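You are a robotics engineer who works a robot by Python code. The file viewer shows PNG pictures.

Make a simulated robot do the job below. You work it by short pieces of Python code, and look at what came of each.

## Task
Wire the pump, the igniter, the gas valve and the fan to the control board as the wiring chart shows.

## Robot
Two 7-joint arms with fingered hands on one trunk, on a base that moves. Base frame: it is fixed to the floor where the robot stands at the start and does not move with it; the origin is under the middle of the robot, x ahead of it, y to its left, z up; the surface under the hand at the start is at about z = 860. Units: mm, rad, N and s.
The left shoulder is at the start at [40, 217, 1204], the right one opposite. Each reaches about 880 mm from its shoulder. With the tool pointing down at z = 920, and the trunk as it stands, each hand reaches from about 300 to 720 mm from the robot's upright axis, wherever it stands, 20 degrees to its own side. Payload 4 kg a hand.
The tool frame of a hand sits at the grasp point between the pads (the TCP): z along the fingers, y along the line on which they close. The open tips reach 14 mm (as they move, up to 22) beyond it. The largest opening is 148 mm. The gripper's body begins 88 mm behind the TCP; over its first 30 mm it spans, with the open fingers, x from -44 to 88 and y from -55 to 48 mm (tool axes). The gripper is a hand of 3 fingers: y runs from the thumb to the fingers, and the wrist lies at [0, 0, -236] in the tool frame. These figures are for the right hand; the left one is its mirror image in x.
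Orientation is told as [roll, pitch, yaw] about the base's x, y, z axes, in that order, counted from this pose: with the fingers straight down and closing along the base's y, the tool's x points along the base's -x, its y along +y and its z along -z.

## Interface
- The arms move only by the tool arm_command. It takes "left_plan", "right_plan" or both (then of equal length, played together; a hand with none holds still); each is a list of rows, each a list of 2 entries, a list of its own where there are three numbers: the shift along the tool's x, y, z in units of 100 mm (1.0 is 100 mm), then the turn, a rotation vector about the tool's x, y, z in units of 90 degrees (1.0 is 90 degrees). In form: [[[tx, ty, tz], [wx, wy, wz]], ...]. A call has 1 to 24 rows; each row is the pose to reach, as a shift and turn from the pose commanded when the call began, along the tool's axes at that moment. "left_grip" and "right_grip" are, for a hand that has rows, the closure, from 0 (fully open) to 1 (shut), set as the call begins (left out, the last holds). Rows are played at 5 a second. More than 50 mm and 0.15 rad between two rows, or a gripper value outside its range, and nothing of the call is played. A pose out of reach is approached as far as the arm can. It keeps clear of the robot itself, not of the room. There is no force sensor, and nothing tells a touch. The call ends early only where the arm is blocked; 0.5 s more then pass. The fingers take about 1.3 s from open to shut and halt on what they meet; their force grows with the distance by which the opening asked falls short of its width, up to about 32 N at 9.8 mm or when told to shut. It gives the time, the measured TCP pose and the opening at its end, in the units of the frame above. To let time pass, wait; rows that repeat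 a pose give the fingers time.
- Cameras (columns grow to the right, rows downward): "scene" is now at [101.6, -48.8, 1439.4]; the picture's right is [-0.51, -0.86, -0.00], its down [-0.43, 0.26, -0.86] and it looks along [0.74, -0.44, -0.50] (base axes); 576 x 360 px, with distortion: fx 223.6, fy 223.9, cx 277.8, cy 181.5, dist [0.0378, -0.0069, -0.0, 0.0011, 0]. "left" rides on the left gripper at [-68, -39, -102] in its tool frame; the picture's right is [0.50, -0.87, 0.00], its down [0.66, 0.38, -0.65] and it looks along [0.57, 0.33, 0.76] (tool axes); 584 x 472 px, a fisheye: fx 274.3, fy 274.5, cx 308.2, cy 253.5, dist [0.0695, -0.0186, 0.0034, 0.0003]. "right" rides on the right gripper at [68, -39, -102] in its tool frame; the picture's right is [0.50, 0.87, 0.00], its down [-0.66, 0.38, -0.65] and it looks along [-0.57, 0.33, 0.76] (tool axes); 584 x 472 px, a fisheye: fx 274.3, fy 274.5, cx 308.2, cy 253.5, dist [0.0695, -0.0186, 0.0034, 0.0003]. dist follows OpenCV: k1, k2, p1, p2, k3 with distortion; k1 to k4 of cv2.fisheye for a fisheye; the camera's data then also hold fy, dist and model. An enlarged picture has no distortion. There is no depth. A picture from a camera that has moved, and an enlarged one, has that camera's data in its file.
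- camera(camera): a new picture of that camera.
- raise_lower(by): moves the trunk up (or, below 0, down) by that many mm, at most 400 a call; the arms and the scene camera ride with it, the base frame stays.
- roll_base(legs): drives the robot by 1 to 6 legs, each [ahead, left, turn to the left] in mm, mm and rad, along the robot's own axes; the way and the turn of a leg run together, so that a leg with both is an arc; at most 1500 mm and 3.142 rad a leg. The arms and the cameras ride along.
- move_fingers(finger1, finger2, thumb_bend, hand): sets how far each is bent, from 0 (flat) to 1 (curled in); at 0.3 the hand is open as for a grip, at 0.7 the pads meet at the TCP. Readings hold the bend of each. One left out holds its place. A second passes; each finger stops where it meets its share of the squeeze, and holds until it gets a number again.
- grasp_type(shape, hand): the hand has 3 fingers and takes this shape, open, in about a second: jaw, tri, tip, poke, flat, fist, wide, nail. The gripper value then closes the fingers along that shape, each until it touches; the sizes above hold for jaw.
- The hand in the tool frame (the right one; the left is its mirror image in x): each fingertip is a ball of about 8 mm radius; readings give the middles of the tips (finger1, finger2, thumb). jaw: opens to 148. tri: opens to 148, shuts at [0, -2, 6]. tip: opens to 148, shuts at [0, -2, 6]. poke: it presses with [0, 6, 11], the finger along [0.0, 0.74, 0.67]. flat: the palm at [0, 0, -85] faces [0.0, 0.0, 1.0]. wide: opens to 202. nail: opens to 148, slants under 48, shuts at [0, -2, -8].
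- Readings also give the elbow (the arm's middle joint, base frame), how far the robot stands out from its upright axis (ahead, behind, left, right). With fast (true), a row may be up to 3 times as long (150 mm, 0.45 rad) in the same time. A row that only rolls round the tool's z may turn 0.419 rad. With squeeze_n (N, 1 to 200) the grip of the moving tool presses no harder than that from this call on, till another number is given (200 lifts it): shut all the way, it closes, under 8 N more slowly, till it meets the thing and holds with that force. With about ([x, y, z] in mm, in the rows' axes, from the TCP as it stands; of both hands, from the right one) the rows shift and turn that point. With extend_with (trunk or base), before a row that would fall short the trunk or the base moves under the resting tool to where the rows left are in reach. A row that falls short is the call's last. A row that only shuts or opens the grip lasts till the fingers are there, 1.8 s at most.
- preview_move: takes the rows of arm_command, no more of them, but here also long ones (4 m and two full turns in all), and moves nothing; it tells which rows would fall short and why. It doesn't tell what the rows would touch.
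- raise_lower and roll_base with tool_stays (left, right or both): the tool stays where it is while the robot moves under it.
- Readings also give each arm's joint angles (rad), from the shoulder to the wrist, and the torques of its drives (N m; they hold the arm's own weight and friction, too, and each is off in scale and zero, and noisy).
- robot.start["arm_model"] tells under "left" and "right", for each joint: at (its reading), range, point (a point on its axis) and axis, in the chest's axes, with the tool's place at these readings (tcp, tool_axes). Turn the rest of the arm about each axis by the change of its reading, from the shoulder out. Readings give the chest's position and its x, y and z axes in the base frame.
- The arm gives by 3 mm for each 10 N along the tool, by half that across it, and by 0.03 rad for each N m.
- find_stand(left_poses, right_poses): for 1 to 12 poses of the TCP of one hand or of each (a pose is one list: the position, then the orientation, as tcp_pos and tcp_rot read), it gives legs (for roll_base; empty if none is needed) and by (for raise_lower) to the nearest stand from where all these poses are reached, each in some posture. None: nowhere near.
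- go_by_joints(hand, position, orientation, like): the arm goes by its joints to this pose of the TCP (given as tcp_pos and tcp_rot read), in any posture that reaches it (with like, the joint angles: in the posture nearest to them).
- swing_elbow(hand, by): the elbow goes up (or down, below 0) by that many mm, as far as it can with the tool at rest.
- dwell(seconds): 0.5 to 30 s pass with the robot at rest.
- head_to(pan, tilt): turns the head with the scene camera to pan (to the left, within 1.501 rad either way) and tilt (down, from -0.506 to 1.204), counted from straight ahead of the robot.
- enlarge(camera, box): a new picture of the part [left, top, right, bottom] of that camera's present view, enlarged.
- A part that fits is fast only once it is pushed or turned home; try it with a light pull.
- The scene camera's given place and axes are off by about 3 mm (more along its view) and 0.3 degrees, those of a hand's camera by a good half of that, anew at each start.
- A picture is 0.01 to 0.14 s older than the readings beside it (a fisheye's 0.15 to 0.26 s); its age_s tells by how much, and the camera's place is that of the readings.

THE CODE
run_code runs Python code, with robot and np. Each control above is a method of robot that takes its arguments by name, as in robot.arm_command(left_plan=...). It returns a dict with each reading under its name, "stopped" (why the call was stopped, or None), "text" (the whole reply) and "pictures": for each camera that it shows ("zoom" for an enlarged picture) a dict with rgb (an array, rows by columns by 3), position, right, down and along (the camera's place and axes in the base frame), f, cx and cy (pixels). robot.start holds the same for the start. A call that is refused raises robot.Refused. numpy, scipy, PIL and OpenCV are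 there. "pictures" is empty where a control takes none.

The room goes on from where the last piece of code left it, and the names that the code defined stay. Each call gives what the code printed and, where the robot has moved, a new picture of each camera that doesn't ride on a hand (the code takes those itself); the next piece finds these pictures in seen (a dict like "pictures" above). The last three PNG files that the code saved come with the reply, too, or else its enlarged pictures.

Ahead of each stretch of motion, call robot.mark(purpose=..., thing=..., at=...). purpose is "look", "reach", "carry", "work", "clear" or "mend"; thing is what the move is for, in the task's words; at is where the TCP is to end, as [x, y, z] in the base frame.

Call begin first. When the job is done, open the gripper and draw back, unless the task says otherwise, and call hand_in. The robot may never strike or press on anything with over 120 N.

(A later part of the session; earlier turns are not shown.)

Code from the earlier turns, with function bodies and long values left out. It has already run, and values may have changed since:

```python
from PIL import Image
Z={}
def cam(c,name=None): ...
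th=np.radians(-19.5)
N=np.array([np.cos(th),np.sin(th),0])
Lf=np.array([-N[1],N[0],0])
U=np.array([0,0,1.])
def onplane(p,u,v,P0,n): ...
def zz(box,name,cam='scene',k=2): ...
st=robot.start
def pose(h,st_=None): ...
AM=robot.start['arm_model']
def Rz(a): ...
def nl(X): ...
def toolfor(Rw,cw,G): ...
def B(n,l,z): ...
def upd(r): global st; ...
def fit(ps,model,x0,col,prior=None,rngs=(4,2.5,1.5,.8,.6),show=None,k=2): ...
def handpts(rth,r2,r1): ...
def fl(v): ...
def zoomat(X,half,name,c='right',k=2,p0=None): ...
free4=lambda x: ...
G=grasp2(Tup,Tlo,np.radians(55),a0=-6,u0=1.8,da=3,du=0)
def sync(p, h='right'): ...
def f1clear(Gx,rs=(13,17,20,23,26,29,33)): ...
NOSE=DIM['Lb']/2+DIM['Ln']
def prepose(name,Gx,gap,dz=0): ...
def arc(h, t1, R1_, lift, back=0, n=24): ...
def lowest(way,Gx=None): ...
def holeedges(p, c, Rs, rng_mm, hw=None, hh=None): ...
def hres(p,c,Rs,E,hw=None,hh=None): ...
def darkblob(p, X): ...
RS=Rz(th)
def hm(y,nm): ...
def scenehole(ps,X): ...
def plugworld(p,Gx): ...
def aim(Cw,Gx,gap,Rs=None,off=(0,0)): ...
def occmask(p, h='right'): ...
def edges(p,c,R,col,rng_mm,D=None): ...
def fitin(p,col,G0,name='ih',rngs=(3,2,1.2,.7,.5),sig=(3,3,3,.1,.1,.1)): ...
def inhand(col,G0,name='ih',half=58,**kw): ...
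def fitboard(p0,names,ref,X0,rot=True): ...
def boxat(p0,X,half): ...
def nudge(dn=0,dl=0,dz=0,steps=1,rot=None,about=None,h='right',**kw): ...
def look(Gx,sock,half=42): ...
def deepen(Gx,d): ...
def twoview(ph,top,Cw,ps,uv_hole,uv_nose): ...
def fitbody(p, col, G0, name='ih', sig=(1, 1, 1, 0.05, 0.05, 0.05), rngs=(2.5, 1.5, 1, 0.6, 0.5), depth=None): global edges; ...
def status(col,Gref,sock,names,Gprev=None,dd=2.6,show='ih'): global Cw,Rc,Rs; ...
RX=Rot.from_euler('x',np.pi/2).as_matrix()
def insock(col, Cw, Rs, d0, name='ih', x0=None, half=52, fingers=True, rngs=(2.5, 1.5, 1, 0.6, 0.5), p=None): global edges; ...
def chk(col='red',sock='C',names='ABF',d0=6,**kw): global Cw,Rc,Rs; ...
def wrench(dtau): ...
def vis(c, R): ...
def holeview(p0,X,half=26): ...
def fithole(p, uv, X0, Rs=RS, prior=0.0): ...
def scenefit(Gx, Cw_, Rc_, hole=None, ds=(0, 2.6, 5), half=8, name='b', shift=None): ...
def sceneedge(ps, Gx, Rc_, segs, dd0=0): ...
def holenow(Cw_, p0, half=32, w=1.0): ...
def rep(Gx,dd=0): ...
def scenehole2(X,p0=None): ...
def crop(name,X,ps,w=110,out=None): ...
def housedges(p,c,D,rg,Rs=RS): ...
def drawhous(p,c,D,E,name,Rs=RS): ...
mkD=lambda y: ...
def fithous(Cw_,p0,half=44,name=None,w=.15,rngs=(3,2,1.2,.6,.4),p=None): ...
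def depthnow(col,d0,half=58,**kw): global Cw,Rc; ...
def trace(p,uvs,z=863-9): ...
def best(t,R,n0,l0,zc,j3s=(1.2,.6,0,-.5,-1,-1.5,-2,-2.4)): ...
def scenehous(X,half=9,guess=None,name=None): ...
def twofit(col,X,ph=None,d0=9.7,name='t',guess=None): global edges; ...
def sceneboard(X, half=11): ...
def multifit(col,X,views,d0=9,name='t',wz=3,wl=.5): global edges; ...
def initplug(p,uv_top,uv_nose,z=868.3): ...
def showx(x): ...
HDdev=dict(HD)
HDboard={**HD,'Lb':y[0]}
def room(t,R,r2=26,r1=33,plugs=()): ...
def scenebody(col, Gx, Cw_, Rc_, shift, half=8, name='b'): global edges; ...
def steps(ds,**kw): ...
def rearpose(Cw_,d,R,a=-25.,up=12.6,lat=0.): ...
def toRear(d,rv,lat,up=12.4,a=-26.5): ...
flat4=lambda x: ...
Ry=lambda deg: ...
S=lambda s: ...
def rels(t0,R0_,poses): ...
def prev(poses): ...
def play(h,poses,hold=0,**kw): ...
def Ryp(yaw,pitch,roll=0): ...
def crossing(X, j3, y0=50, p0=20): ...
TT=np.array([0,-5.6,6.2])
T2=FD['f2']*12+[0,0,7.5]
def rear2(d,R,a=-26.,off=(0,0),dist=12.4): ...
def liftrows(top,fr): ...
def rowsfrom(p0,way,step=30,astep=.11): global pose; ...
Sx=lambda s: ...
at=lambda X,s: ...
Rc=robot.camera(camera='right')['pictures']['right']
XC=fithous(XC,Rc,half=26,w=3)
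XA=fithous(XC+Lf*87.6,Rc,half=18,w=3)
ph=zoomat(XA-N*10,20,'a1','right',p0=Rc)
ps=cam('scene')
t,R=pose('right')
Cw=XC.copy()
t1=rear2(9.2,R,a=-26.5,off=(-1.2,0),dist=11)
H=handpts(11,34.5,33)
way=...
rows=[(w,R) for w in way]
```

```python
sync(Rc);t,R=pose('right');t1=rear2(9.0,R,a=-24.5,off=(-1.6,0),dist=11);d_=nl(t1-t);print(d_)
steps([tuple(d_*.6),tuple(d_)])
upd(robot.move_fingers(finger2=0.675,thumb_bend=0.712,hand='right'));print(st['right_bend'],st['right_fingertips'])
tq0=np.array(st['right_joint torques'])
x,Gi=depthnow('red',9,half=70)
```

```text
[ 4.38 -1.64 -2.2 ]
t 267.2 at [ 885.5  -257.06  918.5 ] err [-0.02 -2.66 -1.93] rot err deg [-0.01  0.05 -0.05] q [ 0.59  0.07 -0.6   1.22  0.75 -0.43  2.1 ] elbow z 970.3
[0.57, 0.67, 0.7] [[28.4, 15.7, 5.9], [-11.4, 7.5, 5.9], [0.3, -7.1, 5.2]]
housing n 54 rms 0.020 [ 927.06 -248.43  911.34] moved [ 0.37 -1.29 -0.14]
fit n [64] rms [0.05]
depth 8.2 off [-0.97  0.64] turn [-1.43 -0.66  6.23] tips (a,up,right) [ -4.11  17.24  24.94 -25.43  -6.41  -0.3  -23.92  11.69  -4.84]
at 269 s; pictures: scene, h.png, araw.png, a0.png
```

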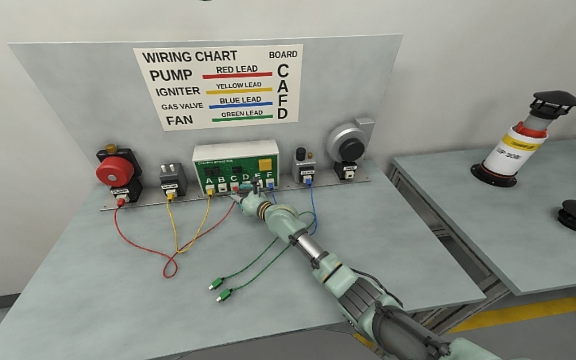

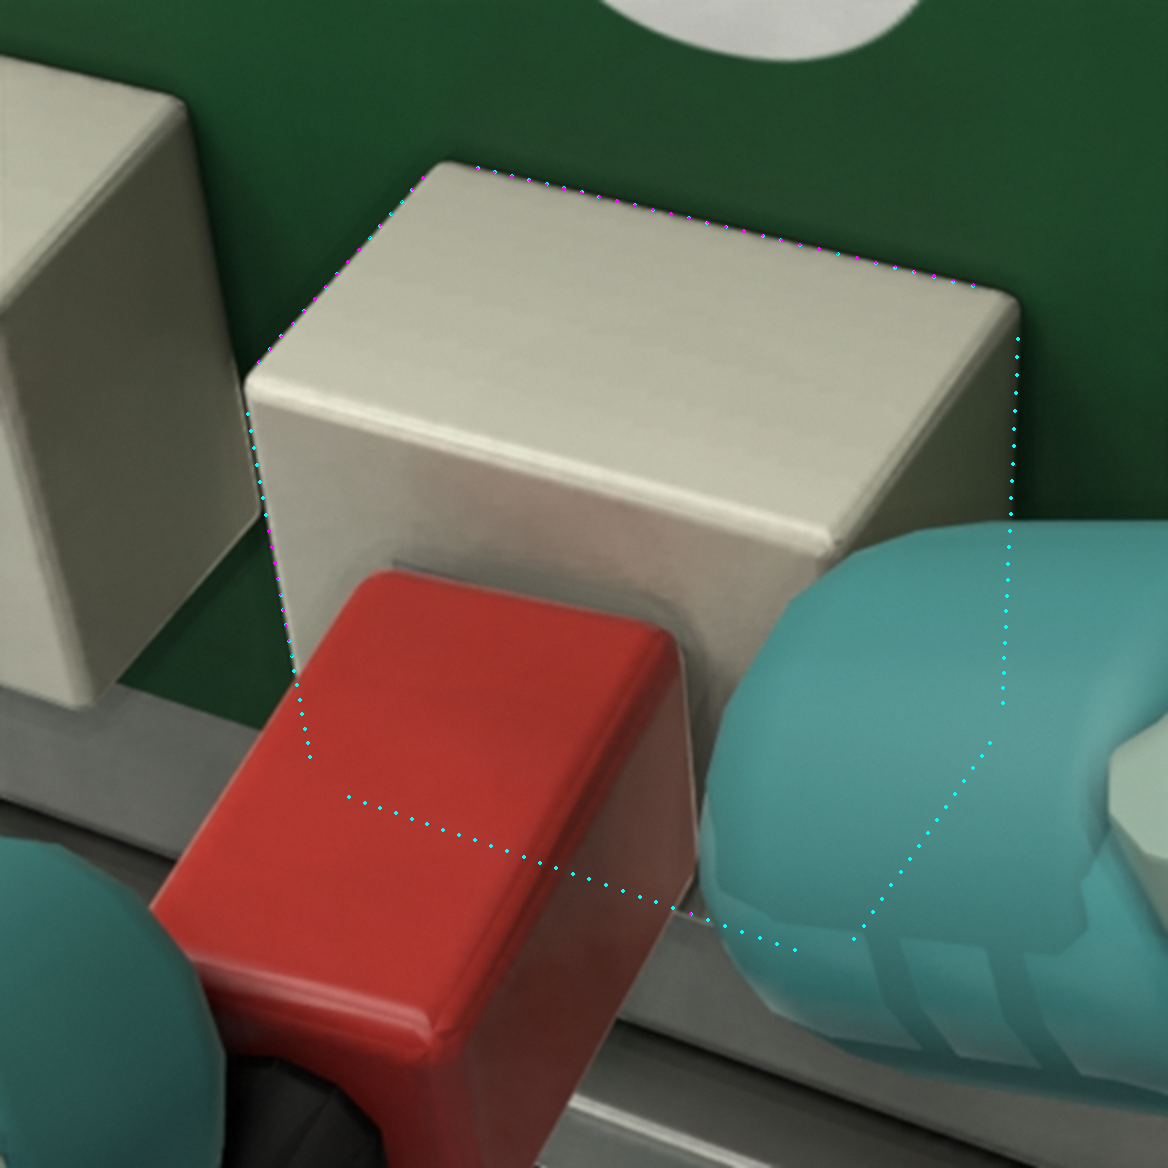

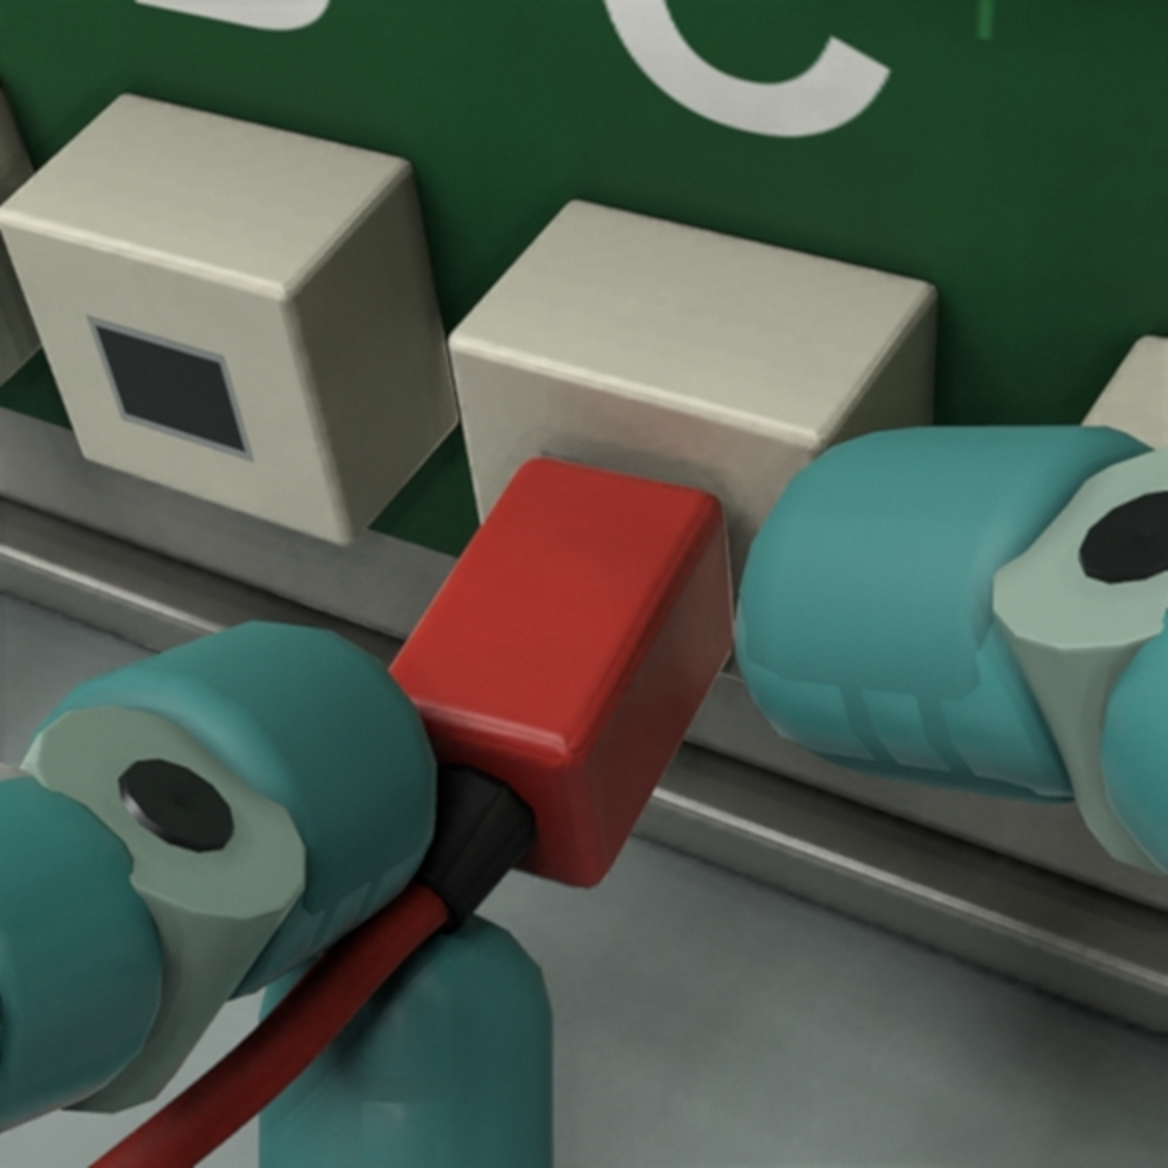

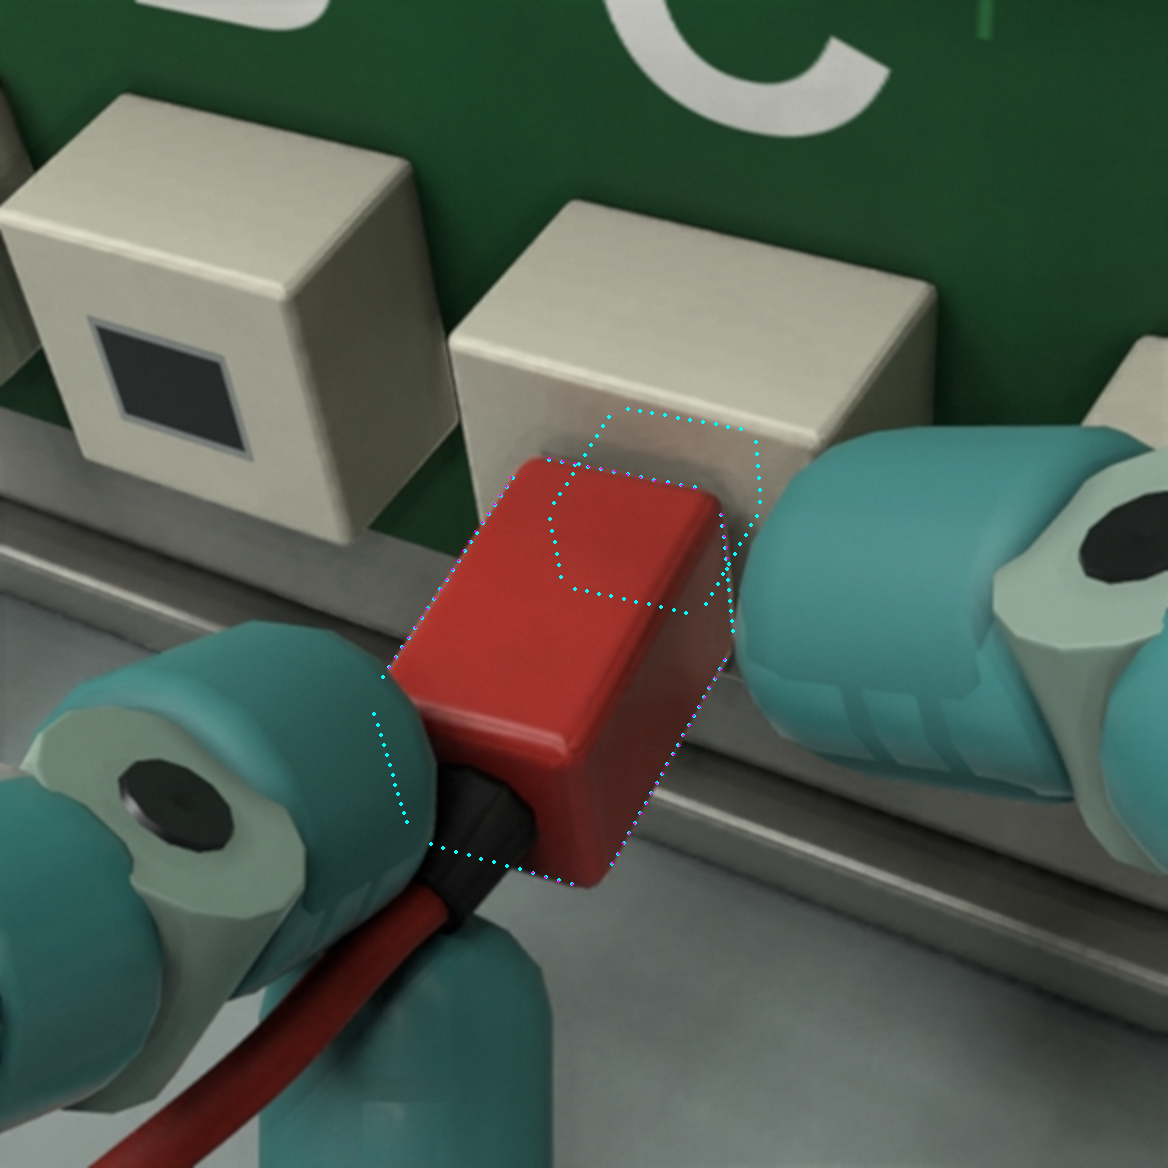

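```python
robot.mark(purpose='work',thing='red plug home in board socket C',at=fl(pose('right')[0]+B(12,3.8,0)))
steps([(2,2,0),(4.5,3.4,0),(7.5,3.8,0),(10.5,3.8,0),(13,3.8,0)])
print('F',wrench(np.array(st['right_joint torques'])-tq0),st['right_bend'])
x,Gi=depthnow('red',9.5,half=62)
```

```text
t 270.2 at [ 893.88 -250.17  919.1 ] err [-4.24  2.91 -0.6 ] rot err deg [-0.02  0.03  0.36] q [ 0.64  0.06 -0.63  1.15  0.79 -0.39  2.07] elbow z 978.2
F [13.71  0.97  0.08] [0.58, 0.65, 0.67]
housing n 60 rms 0.036 [ 928.14 -249.05  911.32] moved [ 1.07 -0.62 -0.02]
fit n [56] rms [0.05]
depth 10.0 off [-0.12  0.39] turn [-4.88  0.17 -0.61] tips (a,up,right) [  4.69  15.18  20.68 -19.3  -11.93   0.99 -21.63  12.44  -4.26]
at 270 s; pictures: scene, h.png, araw.png, a0.png
```

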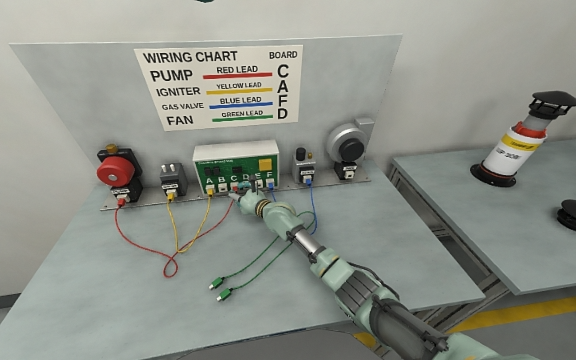

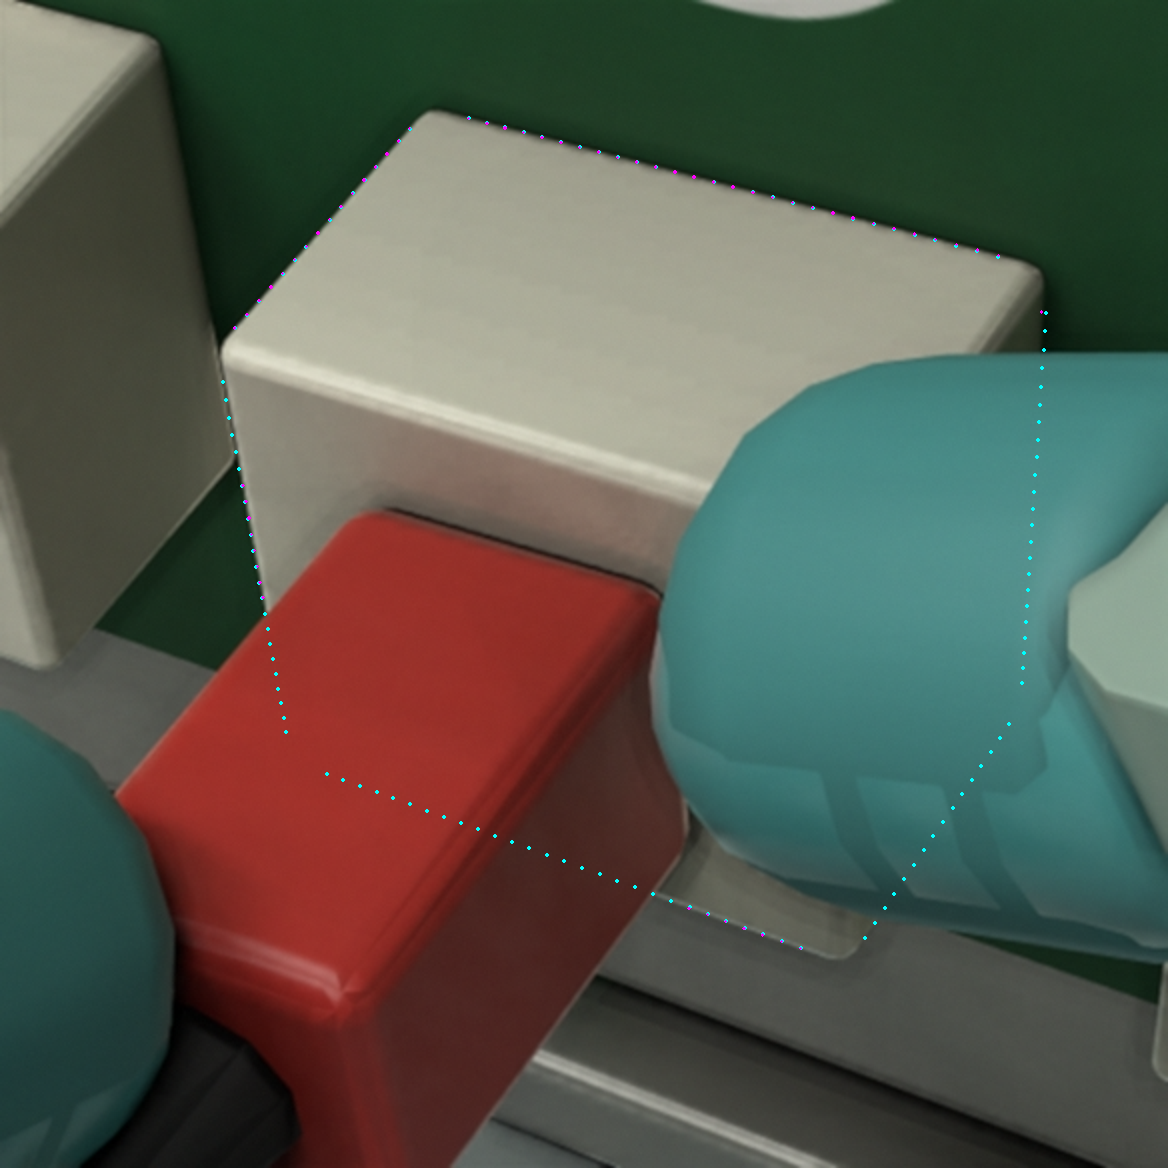

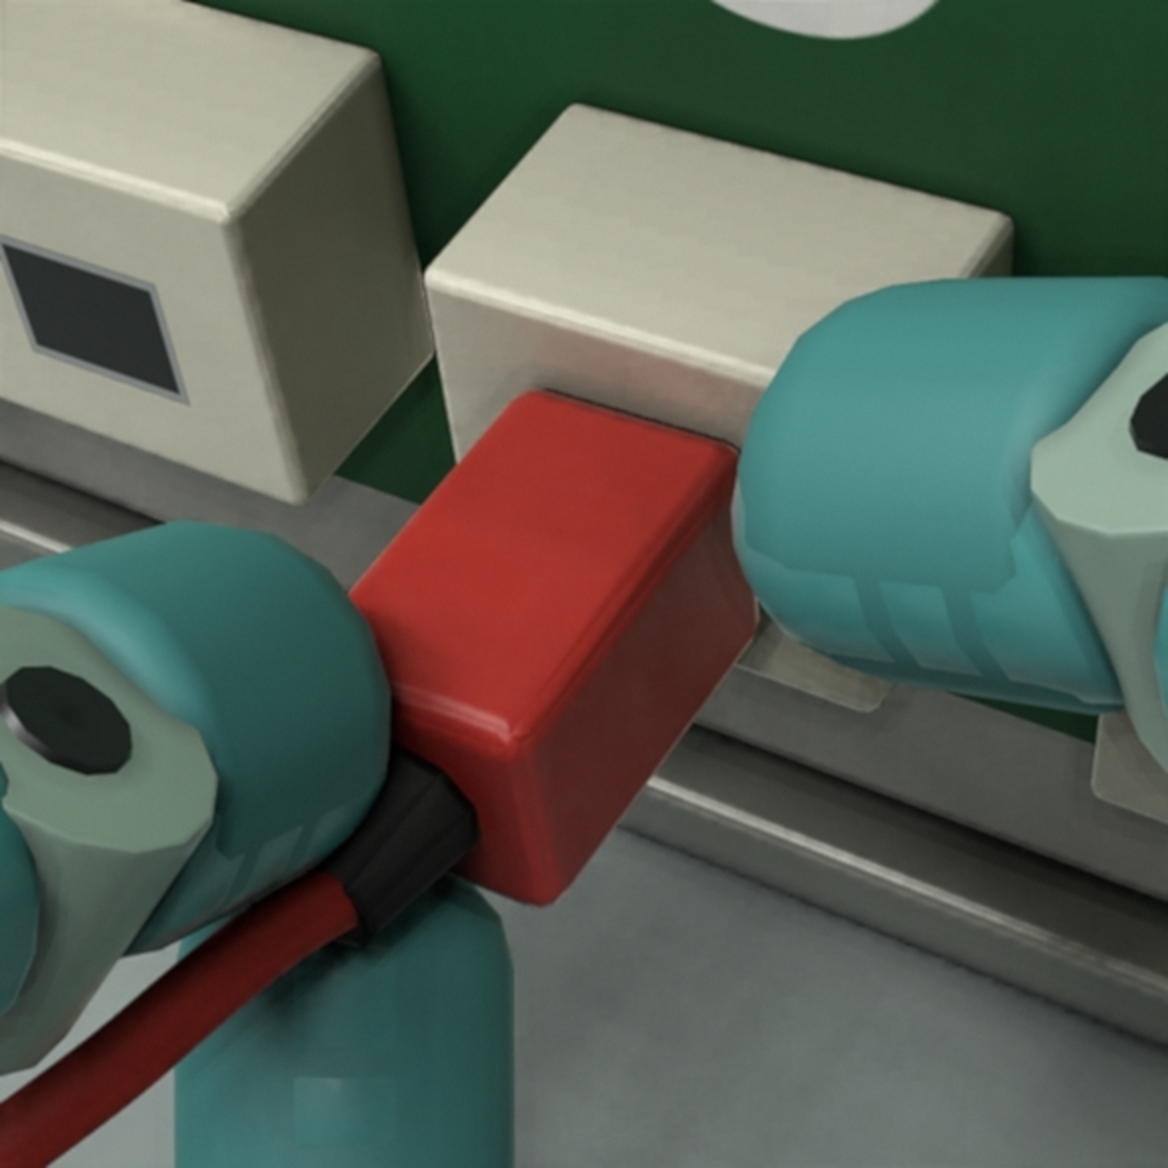

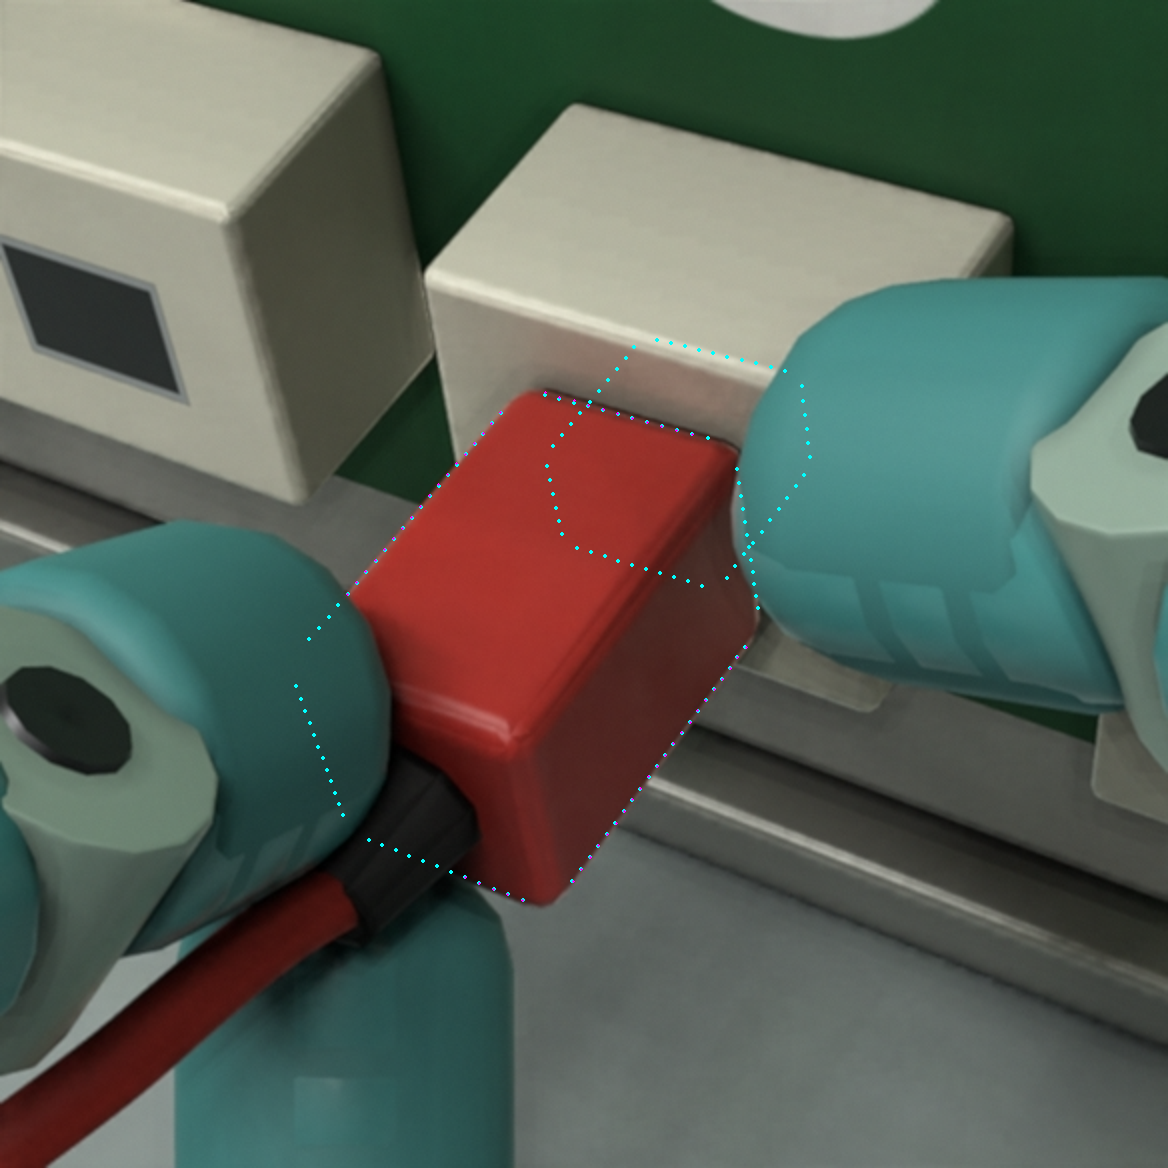

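```python
steps([(-3,-.4,0),(-6.5,-.8,-.3),(-10,-1,-.5)])
print('F',wrench(np.array(st['right_joint torques'])-tq0),st['right_bend'])
x,Gi=depthnow('red',9.8,half=62)
pb=zz([200,272,252,304],'b','scene')
print(AM['right']['range'])
```

```text
t 271.4 at [ 888.26 -250.78  919.1 ] err [4.38 0.39 0.5 ] rot err deg [ 0.1  -0.16 -0.25] q [ 0.61  0.07 -0.64  1.2   0.74 -0.4   2.13] elbow z 976.4
F [ 4.46 -0.06 -1.5 ] [0.57, 0.64, 0.7]
housing n 57 rms 0.044 [ 924.85 -248.71  911.74] moved [-3.29  0.34  0.43]
fit n [54] rms [0.05]
depth 9.8 off [-0.31  0.44] turn [-4.86 -0.75  0.08] tips (a,up,right) [  0.59  15.93  23.96 -20.58 -12.25   3.97 -19.08  11.74  -5.1 ]
[[-1.15192, 2.96706], [-0.40143, 2.56563], [-2.56563, 2.56563], [0.03491, 2.51327], [-2.86234, 2.86234], [-2.86234, 2.86234], [-3.00197, 3.00197]]
at 271 s; pictures: scene, araw.png, a0.png, b.png
```

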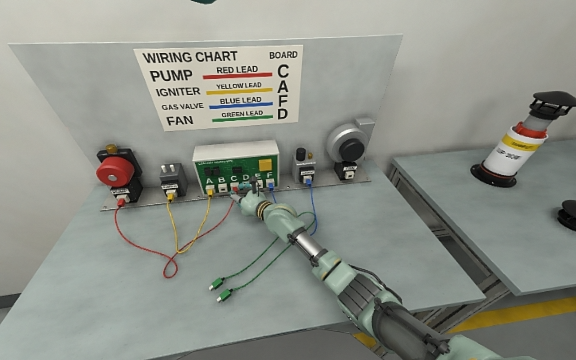

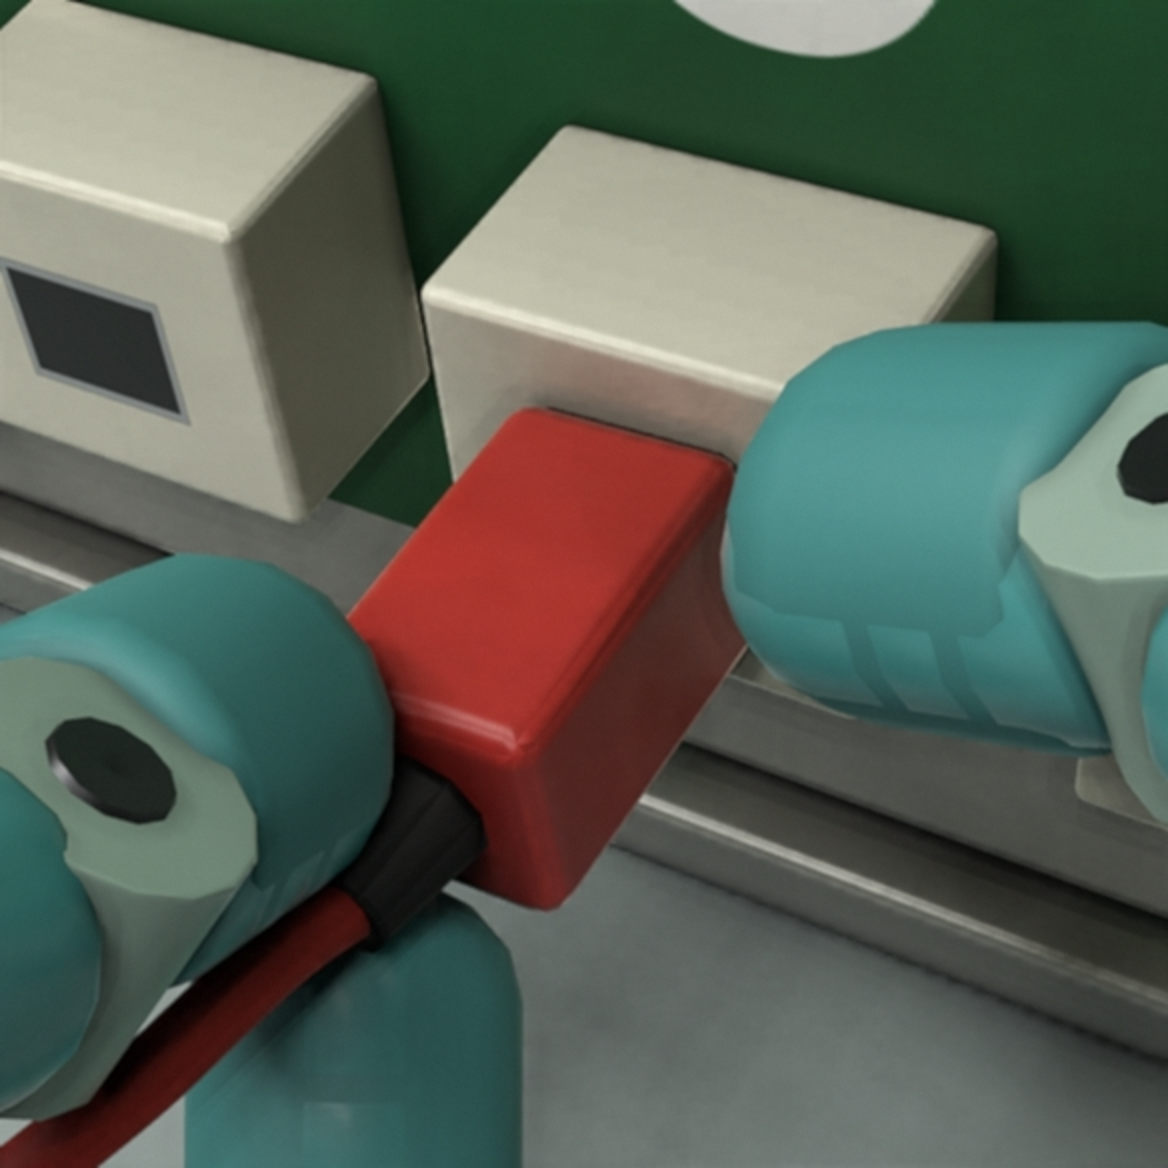

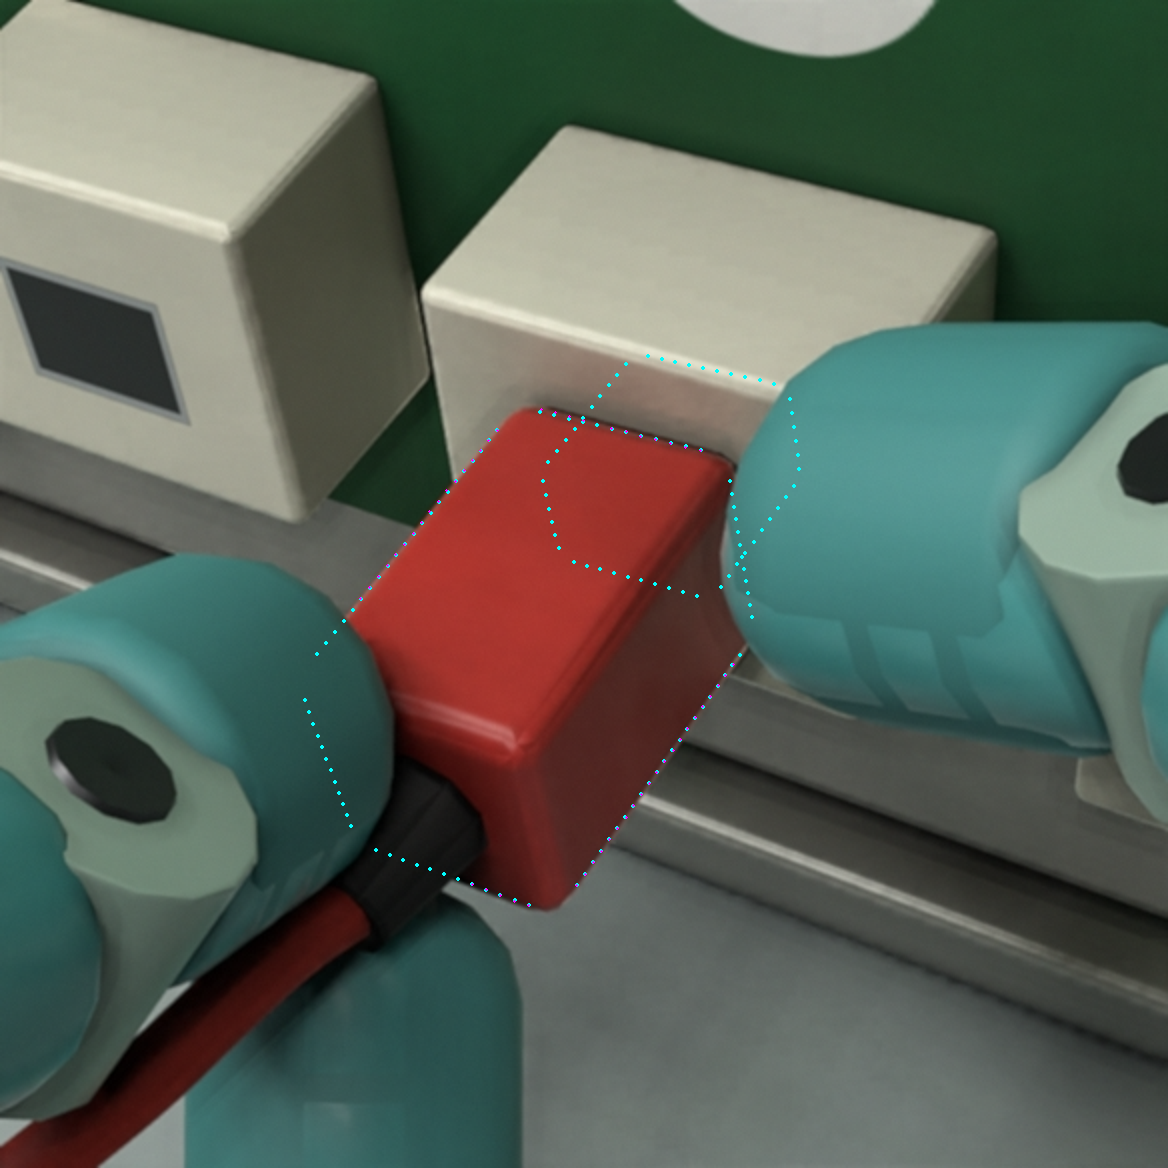

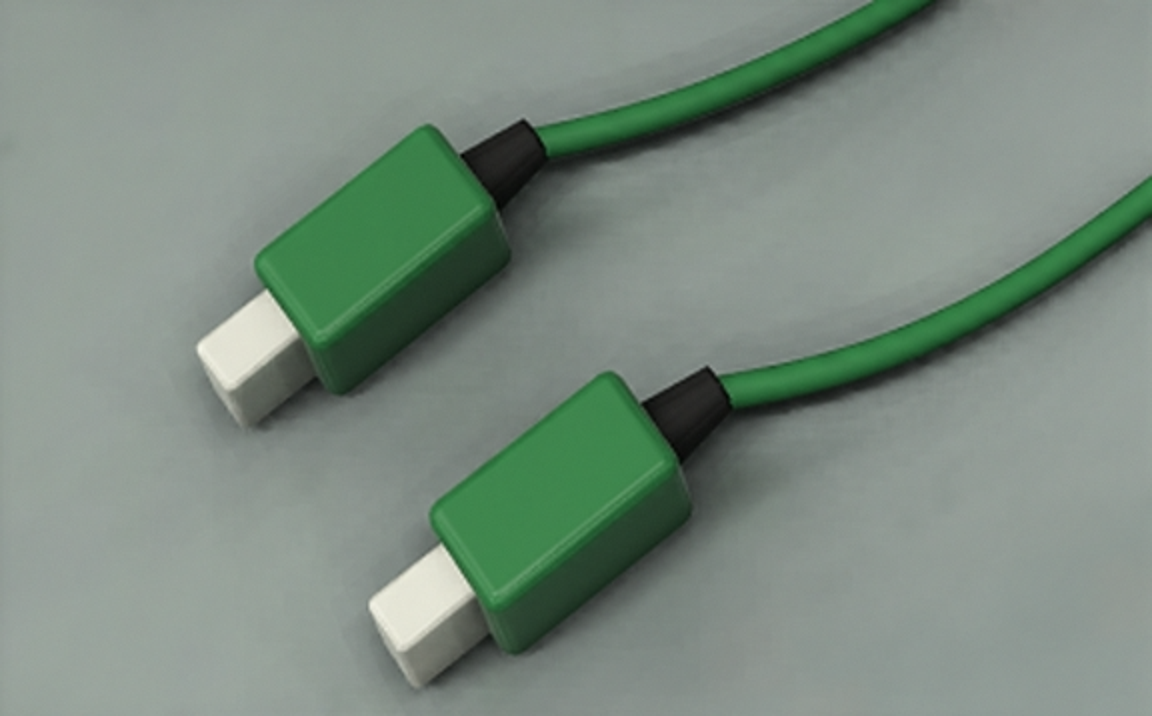

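```python
pb=Z['b'];res=[]
for nm,(ut,un) in {'g1':((375,235),(250,338)),'g2':((552,488),(422,598))}.items():
    x0=initplug(pb,ut,un,z=867.4)
    xx=fit([pb],free4,x0,'green',prior=lambda y:[(y[2]-867.4)*2],show=nm);showx(xx);res.append(xx)
xg1,xg2=res
print('scene bias at b2 was',np.array([823.4-812.4,-347.2+344.75]))
cw=xg2[:3]+B(8,-1,1.2);Rw=Rz(xg2[3]-np.radians(3));tp,Rp=toolfor(Rw,cw+Rw[:,1]*1.2,G)
tD,RD=aim(B(927,-293,912),G,20)
for n0 in(190,220):
  for l0 in(-300,-230,-170,-120,-70):
    o=best(tp,Rp,n0,l0,1260);o2=best(tD,RD,n0,l0,1260)
    print(n0,l0,{k:(v[0].round(2).tolist(),round(v[1],2),nl(v[2]).round().tolist()) for k,v in o.items()},'| D',{k:round(v[1],2) for k,v in o2.items()})
```

```text
fit n [90] rms [0.12]
[ 593.19 -193.96  867.42] yaw 124.3
fit n [94] rms [0.13]
[ 559.5  -216.02  867.42] yaw 122.4
scene bias at b2 was [11.   -2.45]
190 -300 {np.False_: ([0.66, 0.37, -1.0, 1.64, 1.98, -1.42, -0.01], np.float64(0.77), [454.0, -624.0, 995.0]), np.True_: ([0.66, 0.37, -1.0, 1.64, -1.98, 1.42, 2.32], np.float64(0.69), [454.0, -624.0, 995.0])} | D {np.False_: np.float64(0.79), np.True_: np.float64(0.79)}
190 -230 {np.False_: ([0.66, 0.54, -1.0, 1.69, 2.11, -1.42, -0.12], np.float64(0.76), [439.0, -611.0, 1014.0]), np.True_: ([0.66, 0.54, -1.0, 1.69, -1.85, 1.42, 2.21], np.float64(0.79), [439.0, -611.0, 1014.0])} | D {np.False_: np.float64(0.93), np.True_: np.float64(0.93)}
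190 -170 {np.False_: ([0.41, 0.45, -0.5, 1.7, 2.18, -1.96, 0.04], np.float64(0.68), [384.0, -531.0, 965.0]), np.True_: ([0.97, 0.76, -1.5, 1.69, -1.33, 1.07, 2.08], np.float64(0.82), [464.0, -614.0, 1102.0])} | D {np.False_: np.float64(1.03), np.True_: np.float64(1.01)}
190 -120 {np.False_: ([0.41, 0.57, -0.5, 1.67, 2.28, -1.95, -0.04], np.float64(0.58), [376.0, -520.0, 983.0]), np.True_: ([0.97, 0.85, -1.5, 1.67, -1.28, 1.15, 1.93], np.float64(0.84), [445.0, -590.0, 1115.0])} | D {np.False_: np.float64(0.96), np.True_: np.float64(0.71)}
190 -70 {np.False_: ([0.41, 0.68, -0.5, 1.62, 2.37, -1.95, -0.14], np.float64(0.49), [368.0, -503.0, 1003.0]), np.True_: ([0.97, 0.93, -1.5, 1.62, -1.24, 1.24, 1.77], np.float64(0.89), [427.0, -561.0, 1128.0])} | D {np.False_: np.float64(0.72), np.True_: np.float64(0.58)}
220 -300 {np.False_: ([0.6, 0.4, -1.0, 1.76, 1.92, -1.4, 0.05], np.float64(0.76), [467.0, -633.0, 985.0]), np.True_: ([0.6, 0.4, -1.0, 1.76, -2.03, 1.4, 2.39], np.float64(0.61), [467.0, -633.0, 985.0])} | D {np.False_: np.float64(0.84), np.True_: np.float64(0.84)}
220 -230 {np.False_: ([0.6, 0.58, -1.0, 1.81, 2.05, -1.38, -0.07], np.float64(0.71), [452.0, -623.0, 1008.0]), np.True_: ([0.6, 0.58, -1.0, 1.81, -1.88, 1.38, 2.29], np.float64(0.71), [452.0, -623.0, 1008.0])} | D {np.False_: np.float64(0.98), np.True_: np.float64(0.98)}
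220 -170 {np.False_: ([0.34, 0.49, -0.5, 1.81, 2.16, -1.92, 0.07], np.float64(0.7), [392.0, -543.0, 960.0]), np.True_: ([0.93, 0.8, -1.5, 1.81, -1.38, 1.01, 2.16], np.float64(0.7), [480.0, -626.0, 1100.0])} | D {np.False_: np.float64(1.07), np.True_: np.float64(1.07)}
220 -120 {np.False_: ([0.34, 0.62, -0.5, 1.79, 2.25, -1.88, -0.04], np.float64(0.61), [383.0, -534.0, 981.0]), np.True_: ([0.93, 0.9, -1.5, 1.79, -1.31, 1.08, 1.99], np.float64(0.73), [459.0, -603.0, 1115.0])} | D {np.False_: np.float64(1.07), np.True_: np.float64(0.93)}
220 -70 {np.False_: ([0.33, 0.73, -0.5, 1.74, 2.35, -1.87, -0.15], np.float64(0.51), [374.0, -519.0, 1005.0]), np.True_: ([0.93, 0.99, -1.5, 1.74, -1.25, 1.17, 1.83], np.float64(0.78), [439.0, -574.0, 1130.0])} | D {np.False_: np.float64(0.88), np.True_: np.float64(0.67)}
at 271 s; pictures: g10.png, g20.png
```

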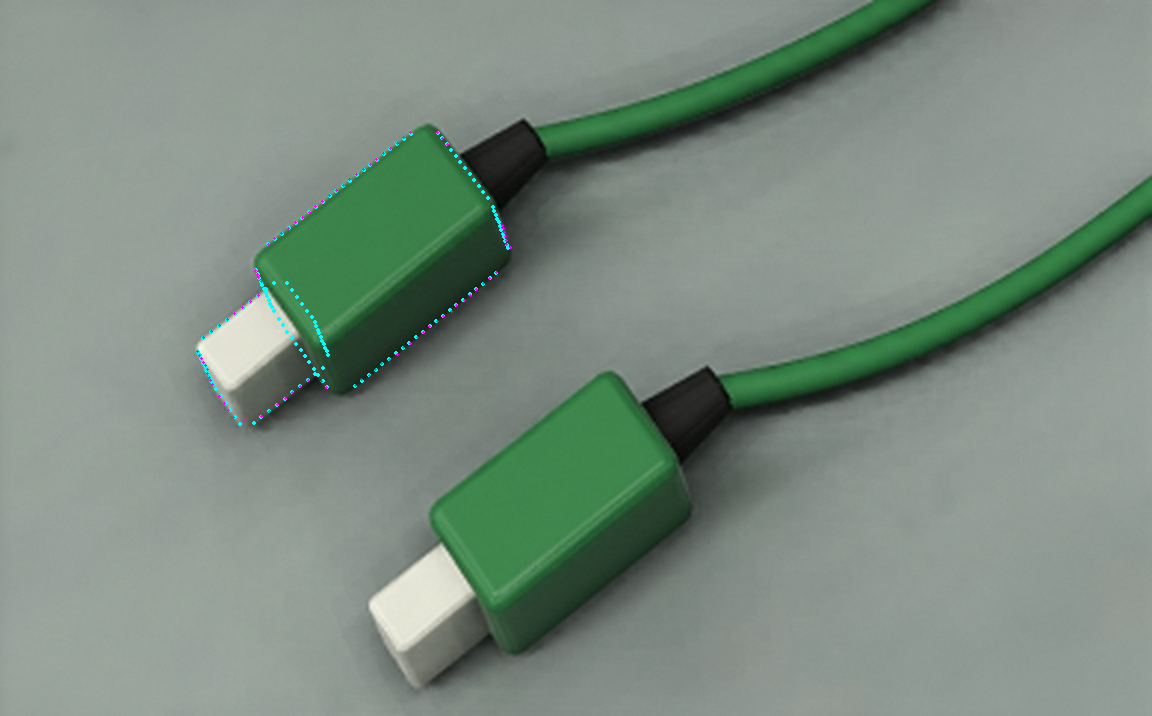

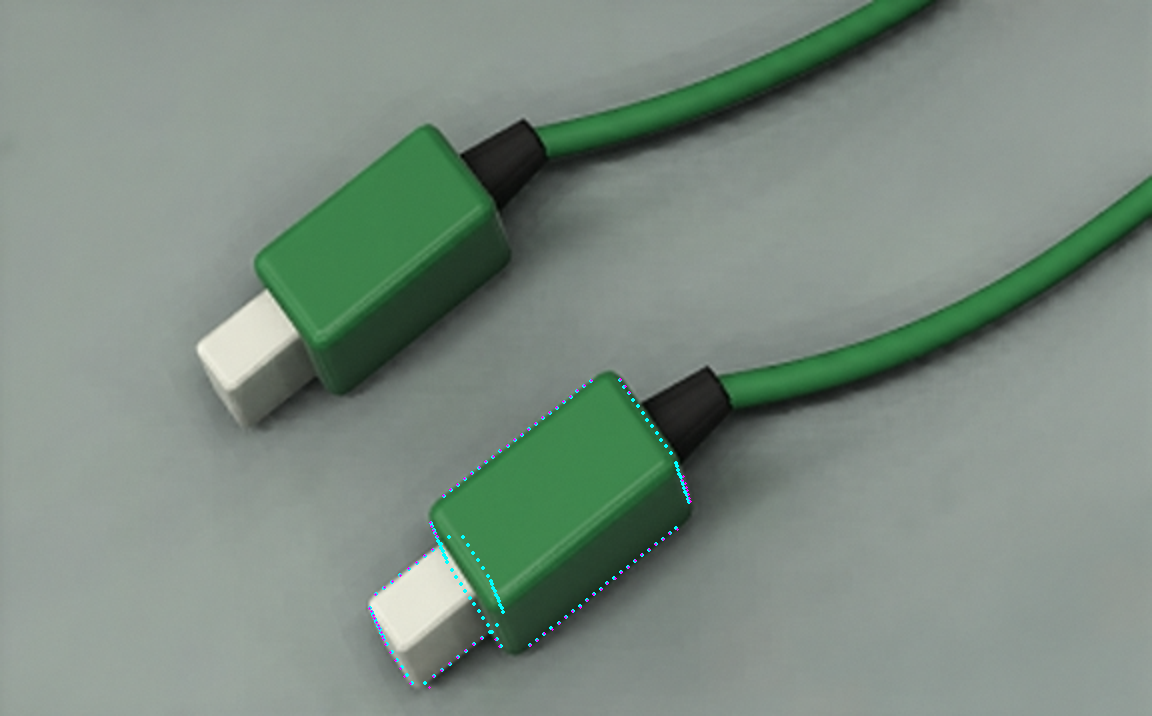

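```python
print('G',G);print('cw',cw,nl(cw));print('Rw',Rw);print('tp',nl(tp));print(Rp);print('RS',RS);print('RX',RX);print('NOSE',NOSE,'TT',TT,'T2',T2)
t,R=pose('right');print(nl(t),Rz(-th)@R)
print({k:v for k,v in st.items() if k.startswith('right')})
p=robot.camera(camera='scene')['pictures']['scene']
from PIL import Image
Image.fromarray(p['rgb']).resize((1152,720)).save('sc.png')
```

```text
G (array([[ 0.46,  0.72,  0.51],
       [ 0.36, -0.68,  0.64],
       [ 0.81, -0.11, -0.57]]), array([-10.17,   4.74,  11.4 ]))
cw [ 462.51 -394.    868.62] [ 567.5  -217.02  868.62]
Rw [[-0.17 -0.99  0.  ]
 [ 0.99 -0.17  0.  ]
 [ 0.    0.    1.  ]]
tp [ 559.23 -228.88  877.37]
[[-0.79  0.61 -0.03]
 [ 0.33  0.47  0.82]
 [ 0.51  0.64 -0.57]]
RS [[ 0.94  0.33  0.  ]
 [-0.33  0.94 -0.  ]
 [-0.    0.    1.  ]]
RX [[ 1.  0.  0.]
 [ 0.  0. -1.]
 [ 0.  1.  0.]]
NOSE 22.675 TT [ 0.  -5.6  6.2] T2 [-10.39   6.     7.5 ]
[ 888.26 -250.78  919.1 ] [[ 0.53  0.33  0.78]
 [-0.41 -0.71  0.58]
 [ 0.74 -0.63 -0.23]]
{'right_tcp_pos': [753.6, -532.9, 919.1], 'right_tcp_rot': [-1.213, 0.839, 2.138], 'right_opening': 20.6, 'right_shape': 'fingers', 'right_bend': [0.57, 0.64, 0.7], 'right_fingertips': [[28.1, 15.8, 5.0], [-12.4, 15.3, 5.8], [0.9, -6.6, 7.7]], 'right_joint angles': [0.614, 0.068, -0.635, 1.197, 0.738, -0.401, 2.126], 'right_joint torques': [16.49, -0.36, 4.57, 4.84, -0.19, 0.59, 0.09], 'right_elbow': [256.1, -648.4, 976.4], "right joints allow a turn about the tool's z of": [1.396, -6.283]}
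at 271 s; pictures: sc.png
```

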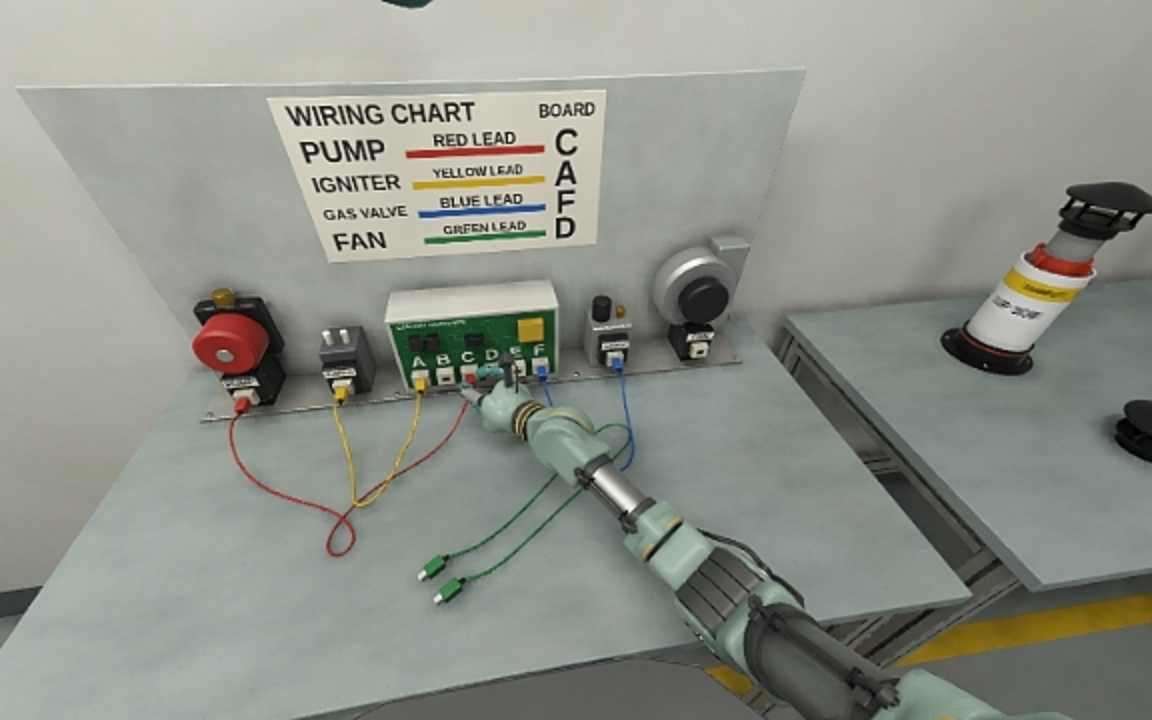

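```python
t,R=pose('right')
tips=np.array(st['right_fingertips'])@R.T+t
print('tips',[nl(x) for x in tips],'Cw',nl(Cw))
Rc=robot.camera(camera='right')['pictures']['right']
p=zoomat(Cw-N*25,80,'v','right',p0=Rc)
Image.fromarray(Rc['rgb']).resize((1168,944)).save('r.png')
print(wrench(np.array(st['right_joint torques'])-tq0))
```

```text
tips [array([ 912.24, -270.59,  928.95]), array([ 891.37, -253.11,  898.94]), array([ 892.55, -242.05,  922.1 ])] Cw [ 924.85 -248.71  911.74]
[ 4.46 -0.06 -1.5 ]
at 271 s; pictures: v.png, r.png
```

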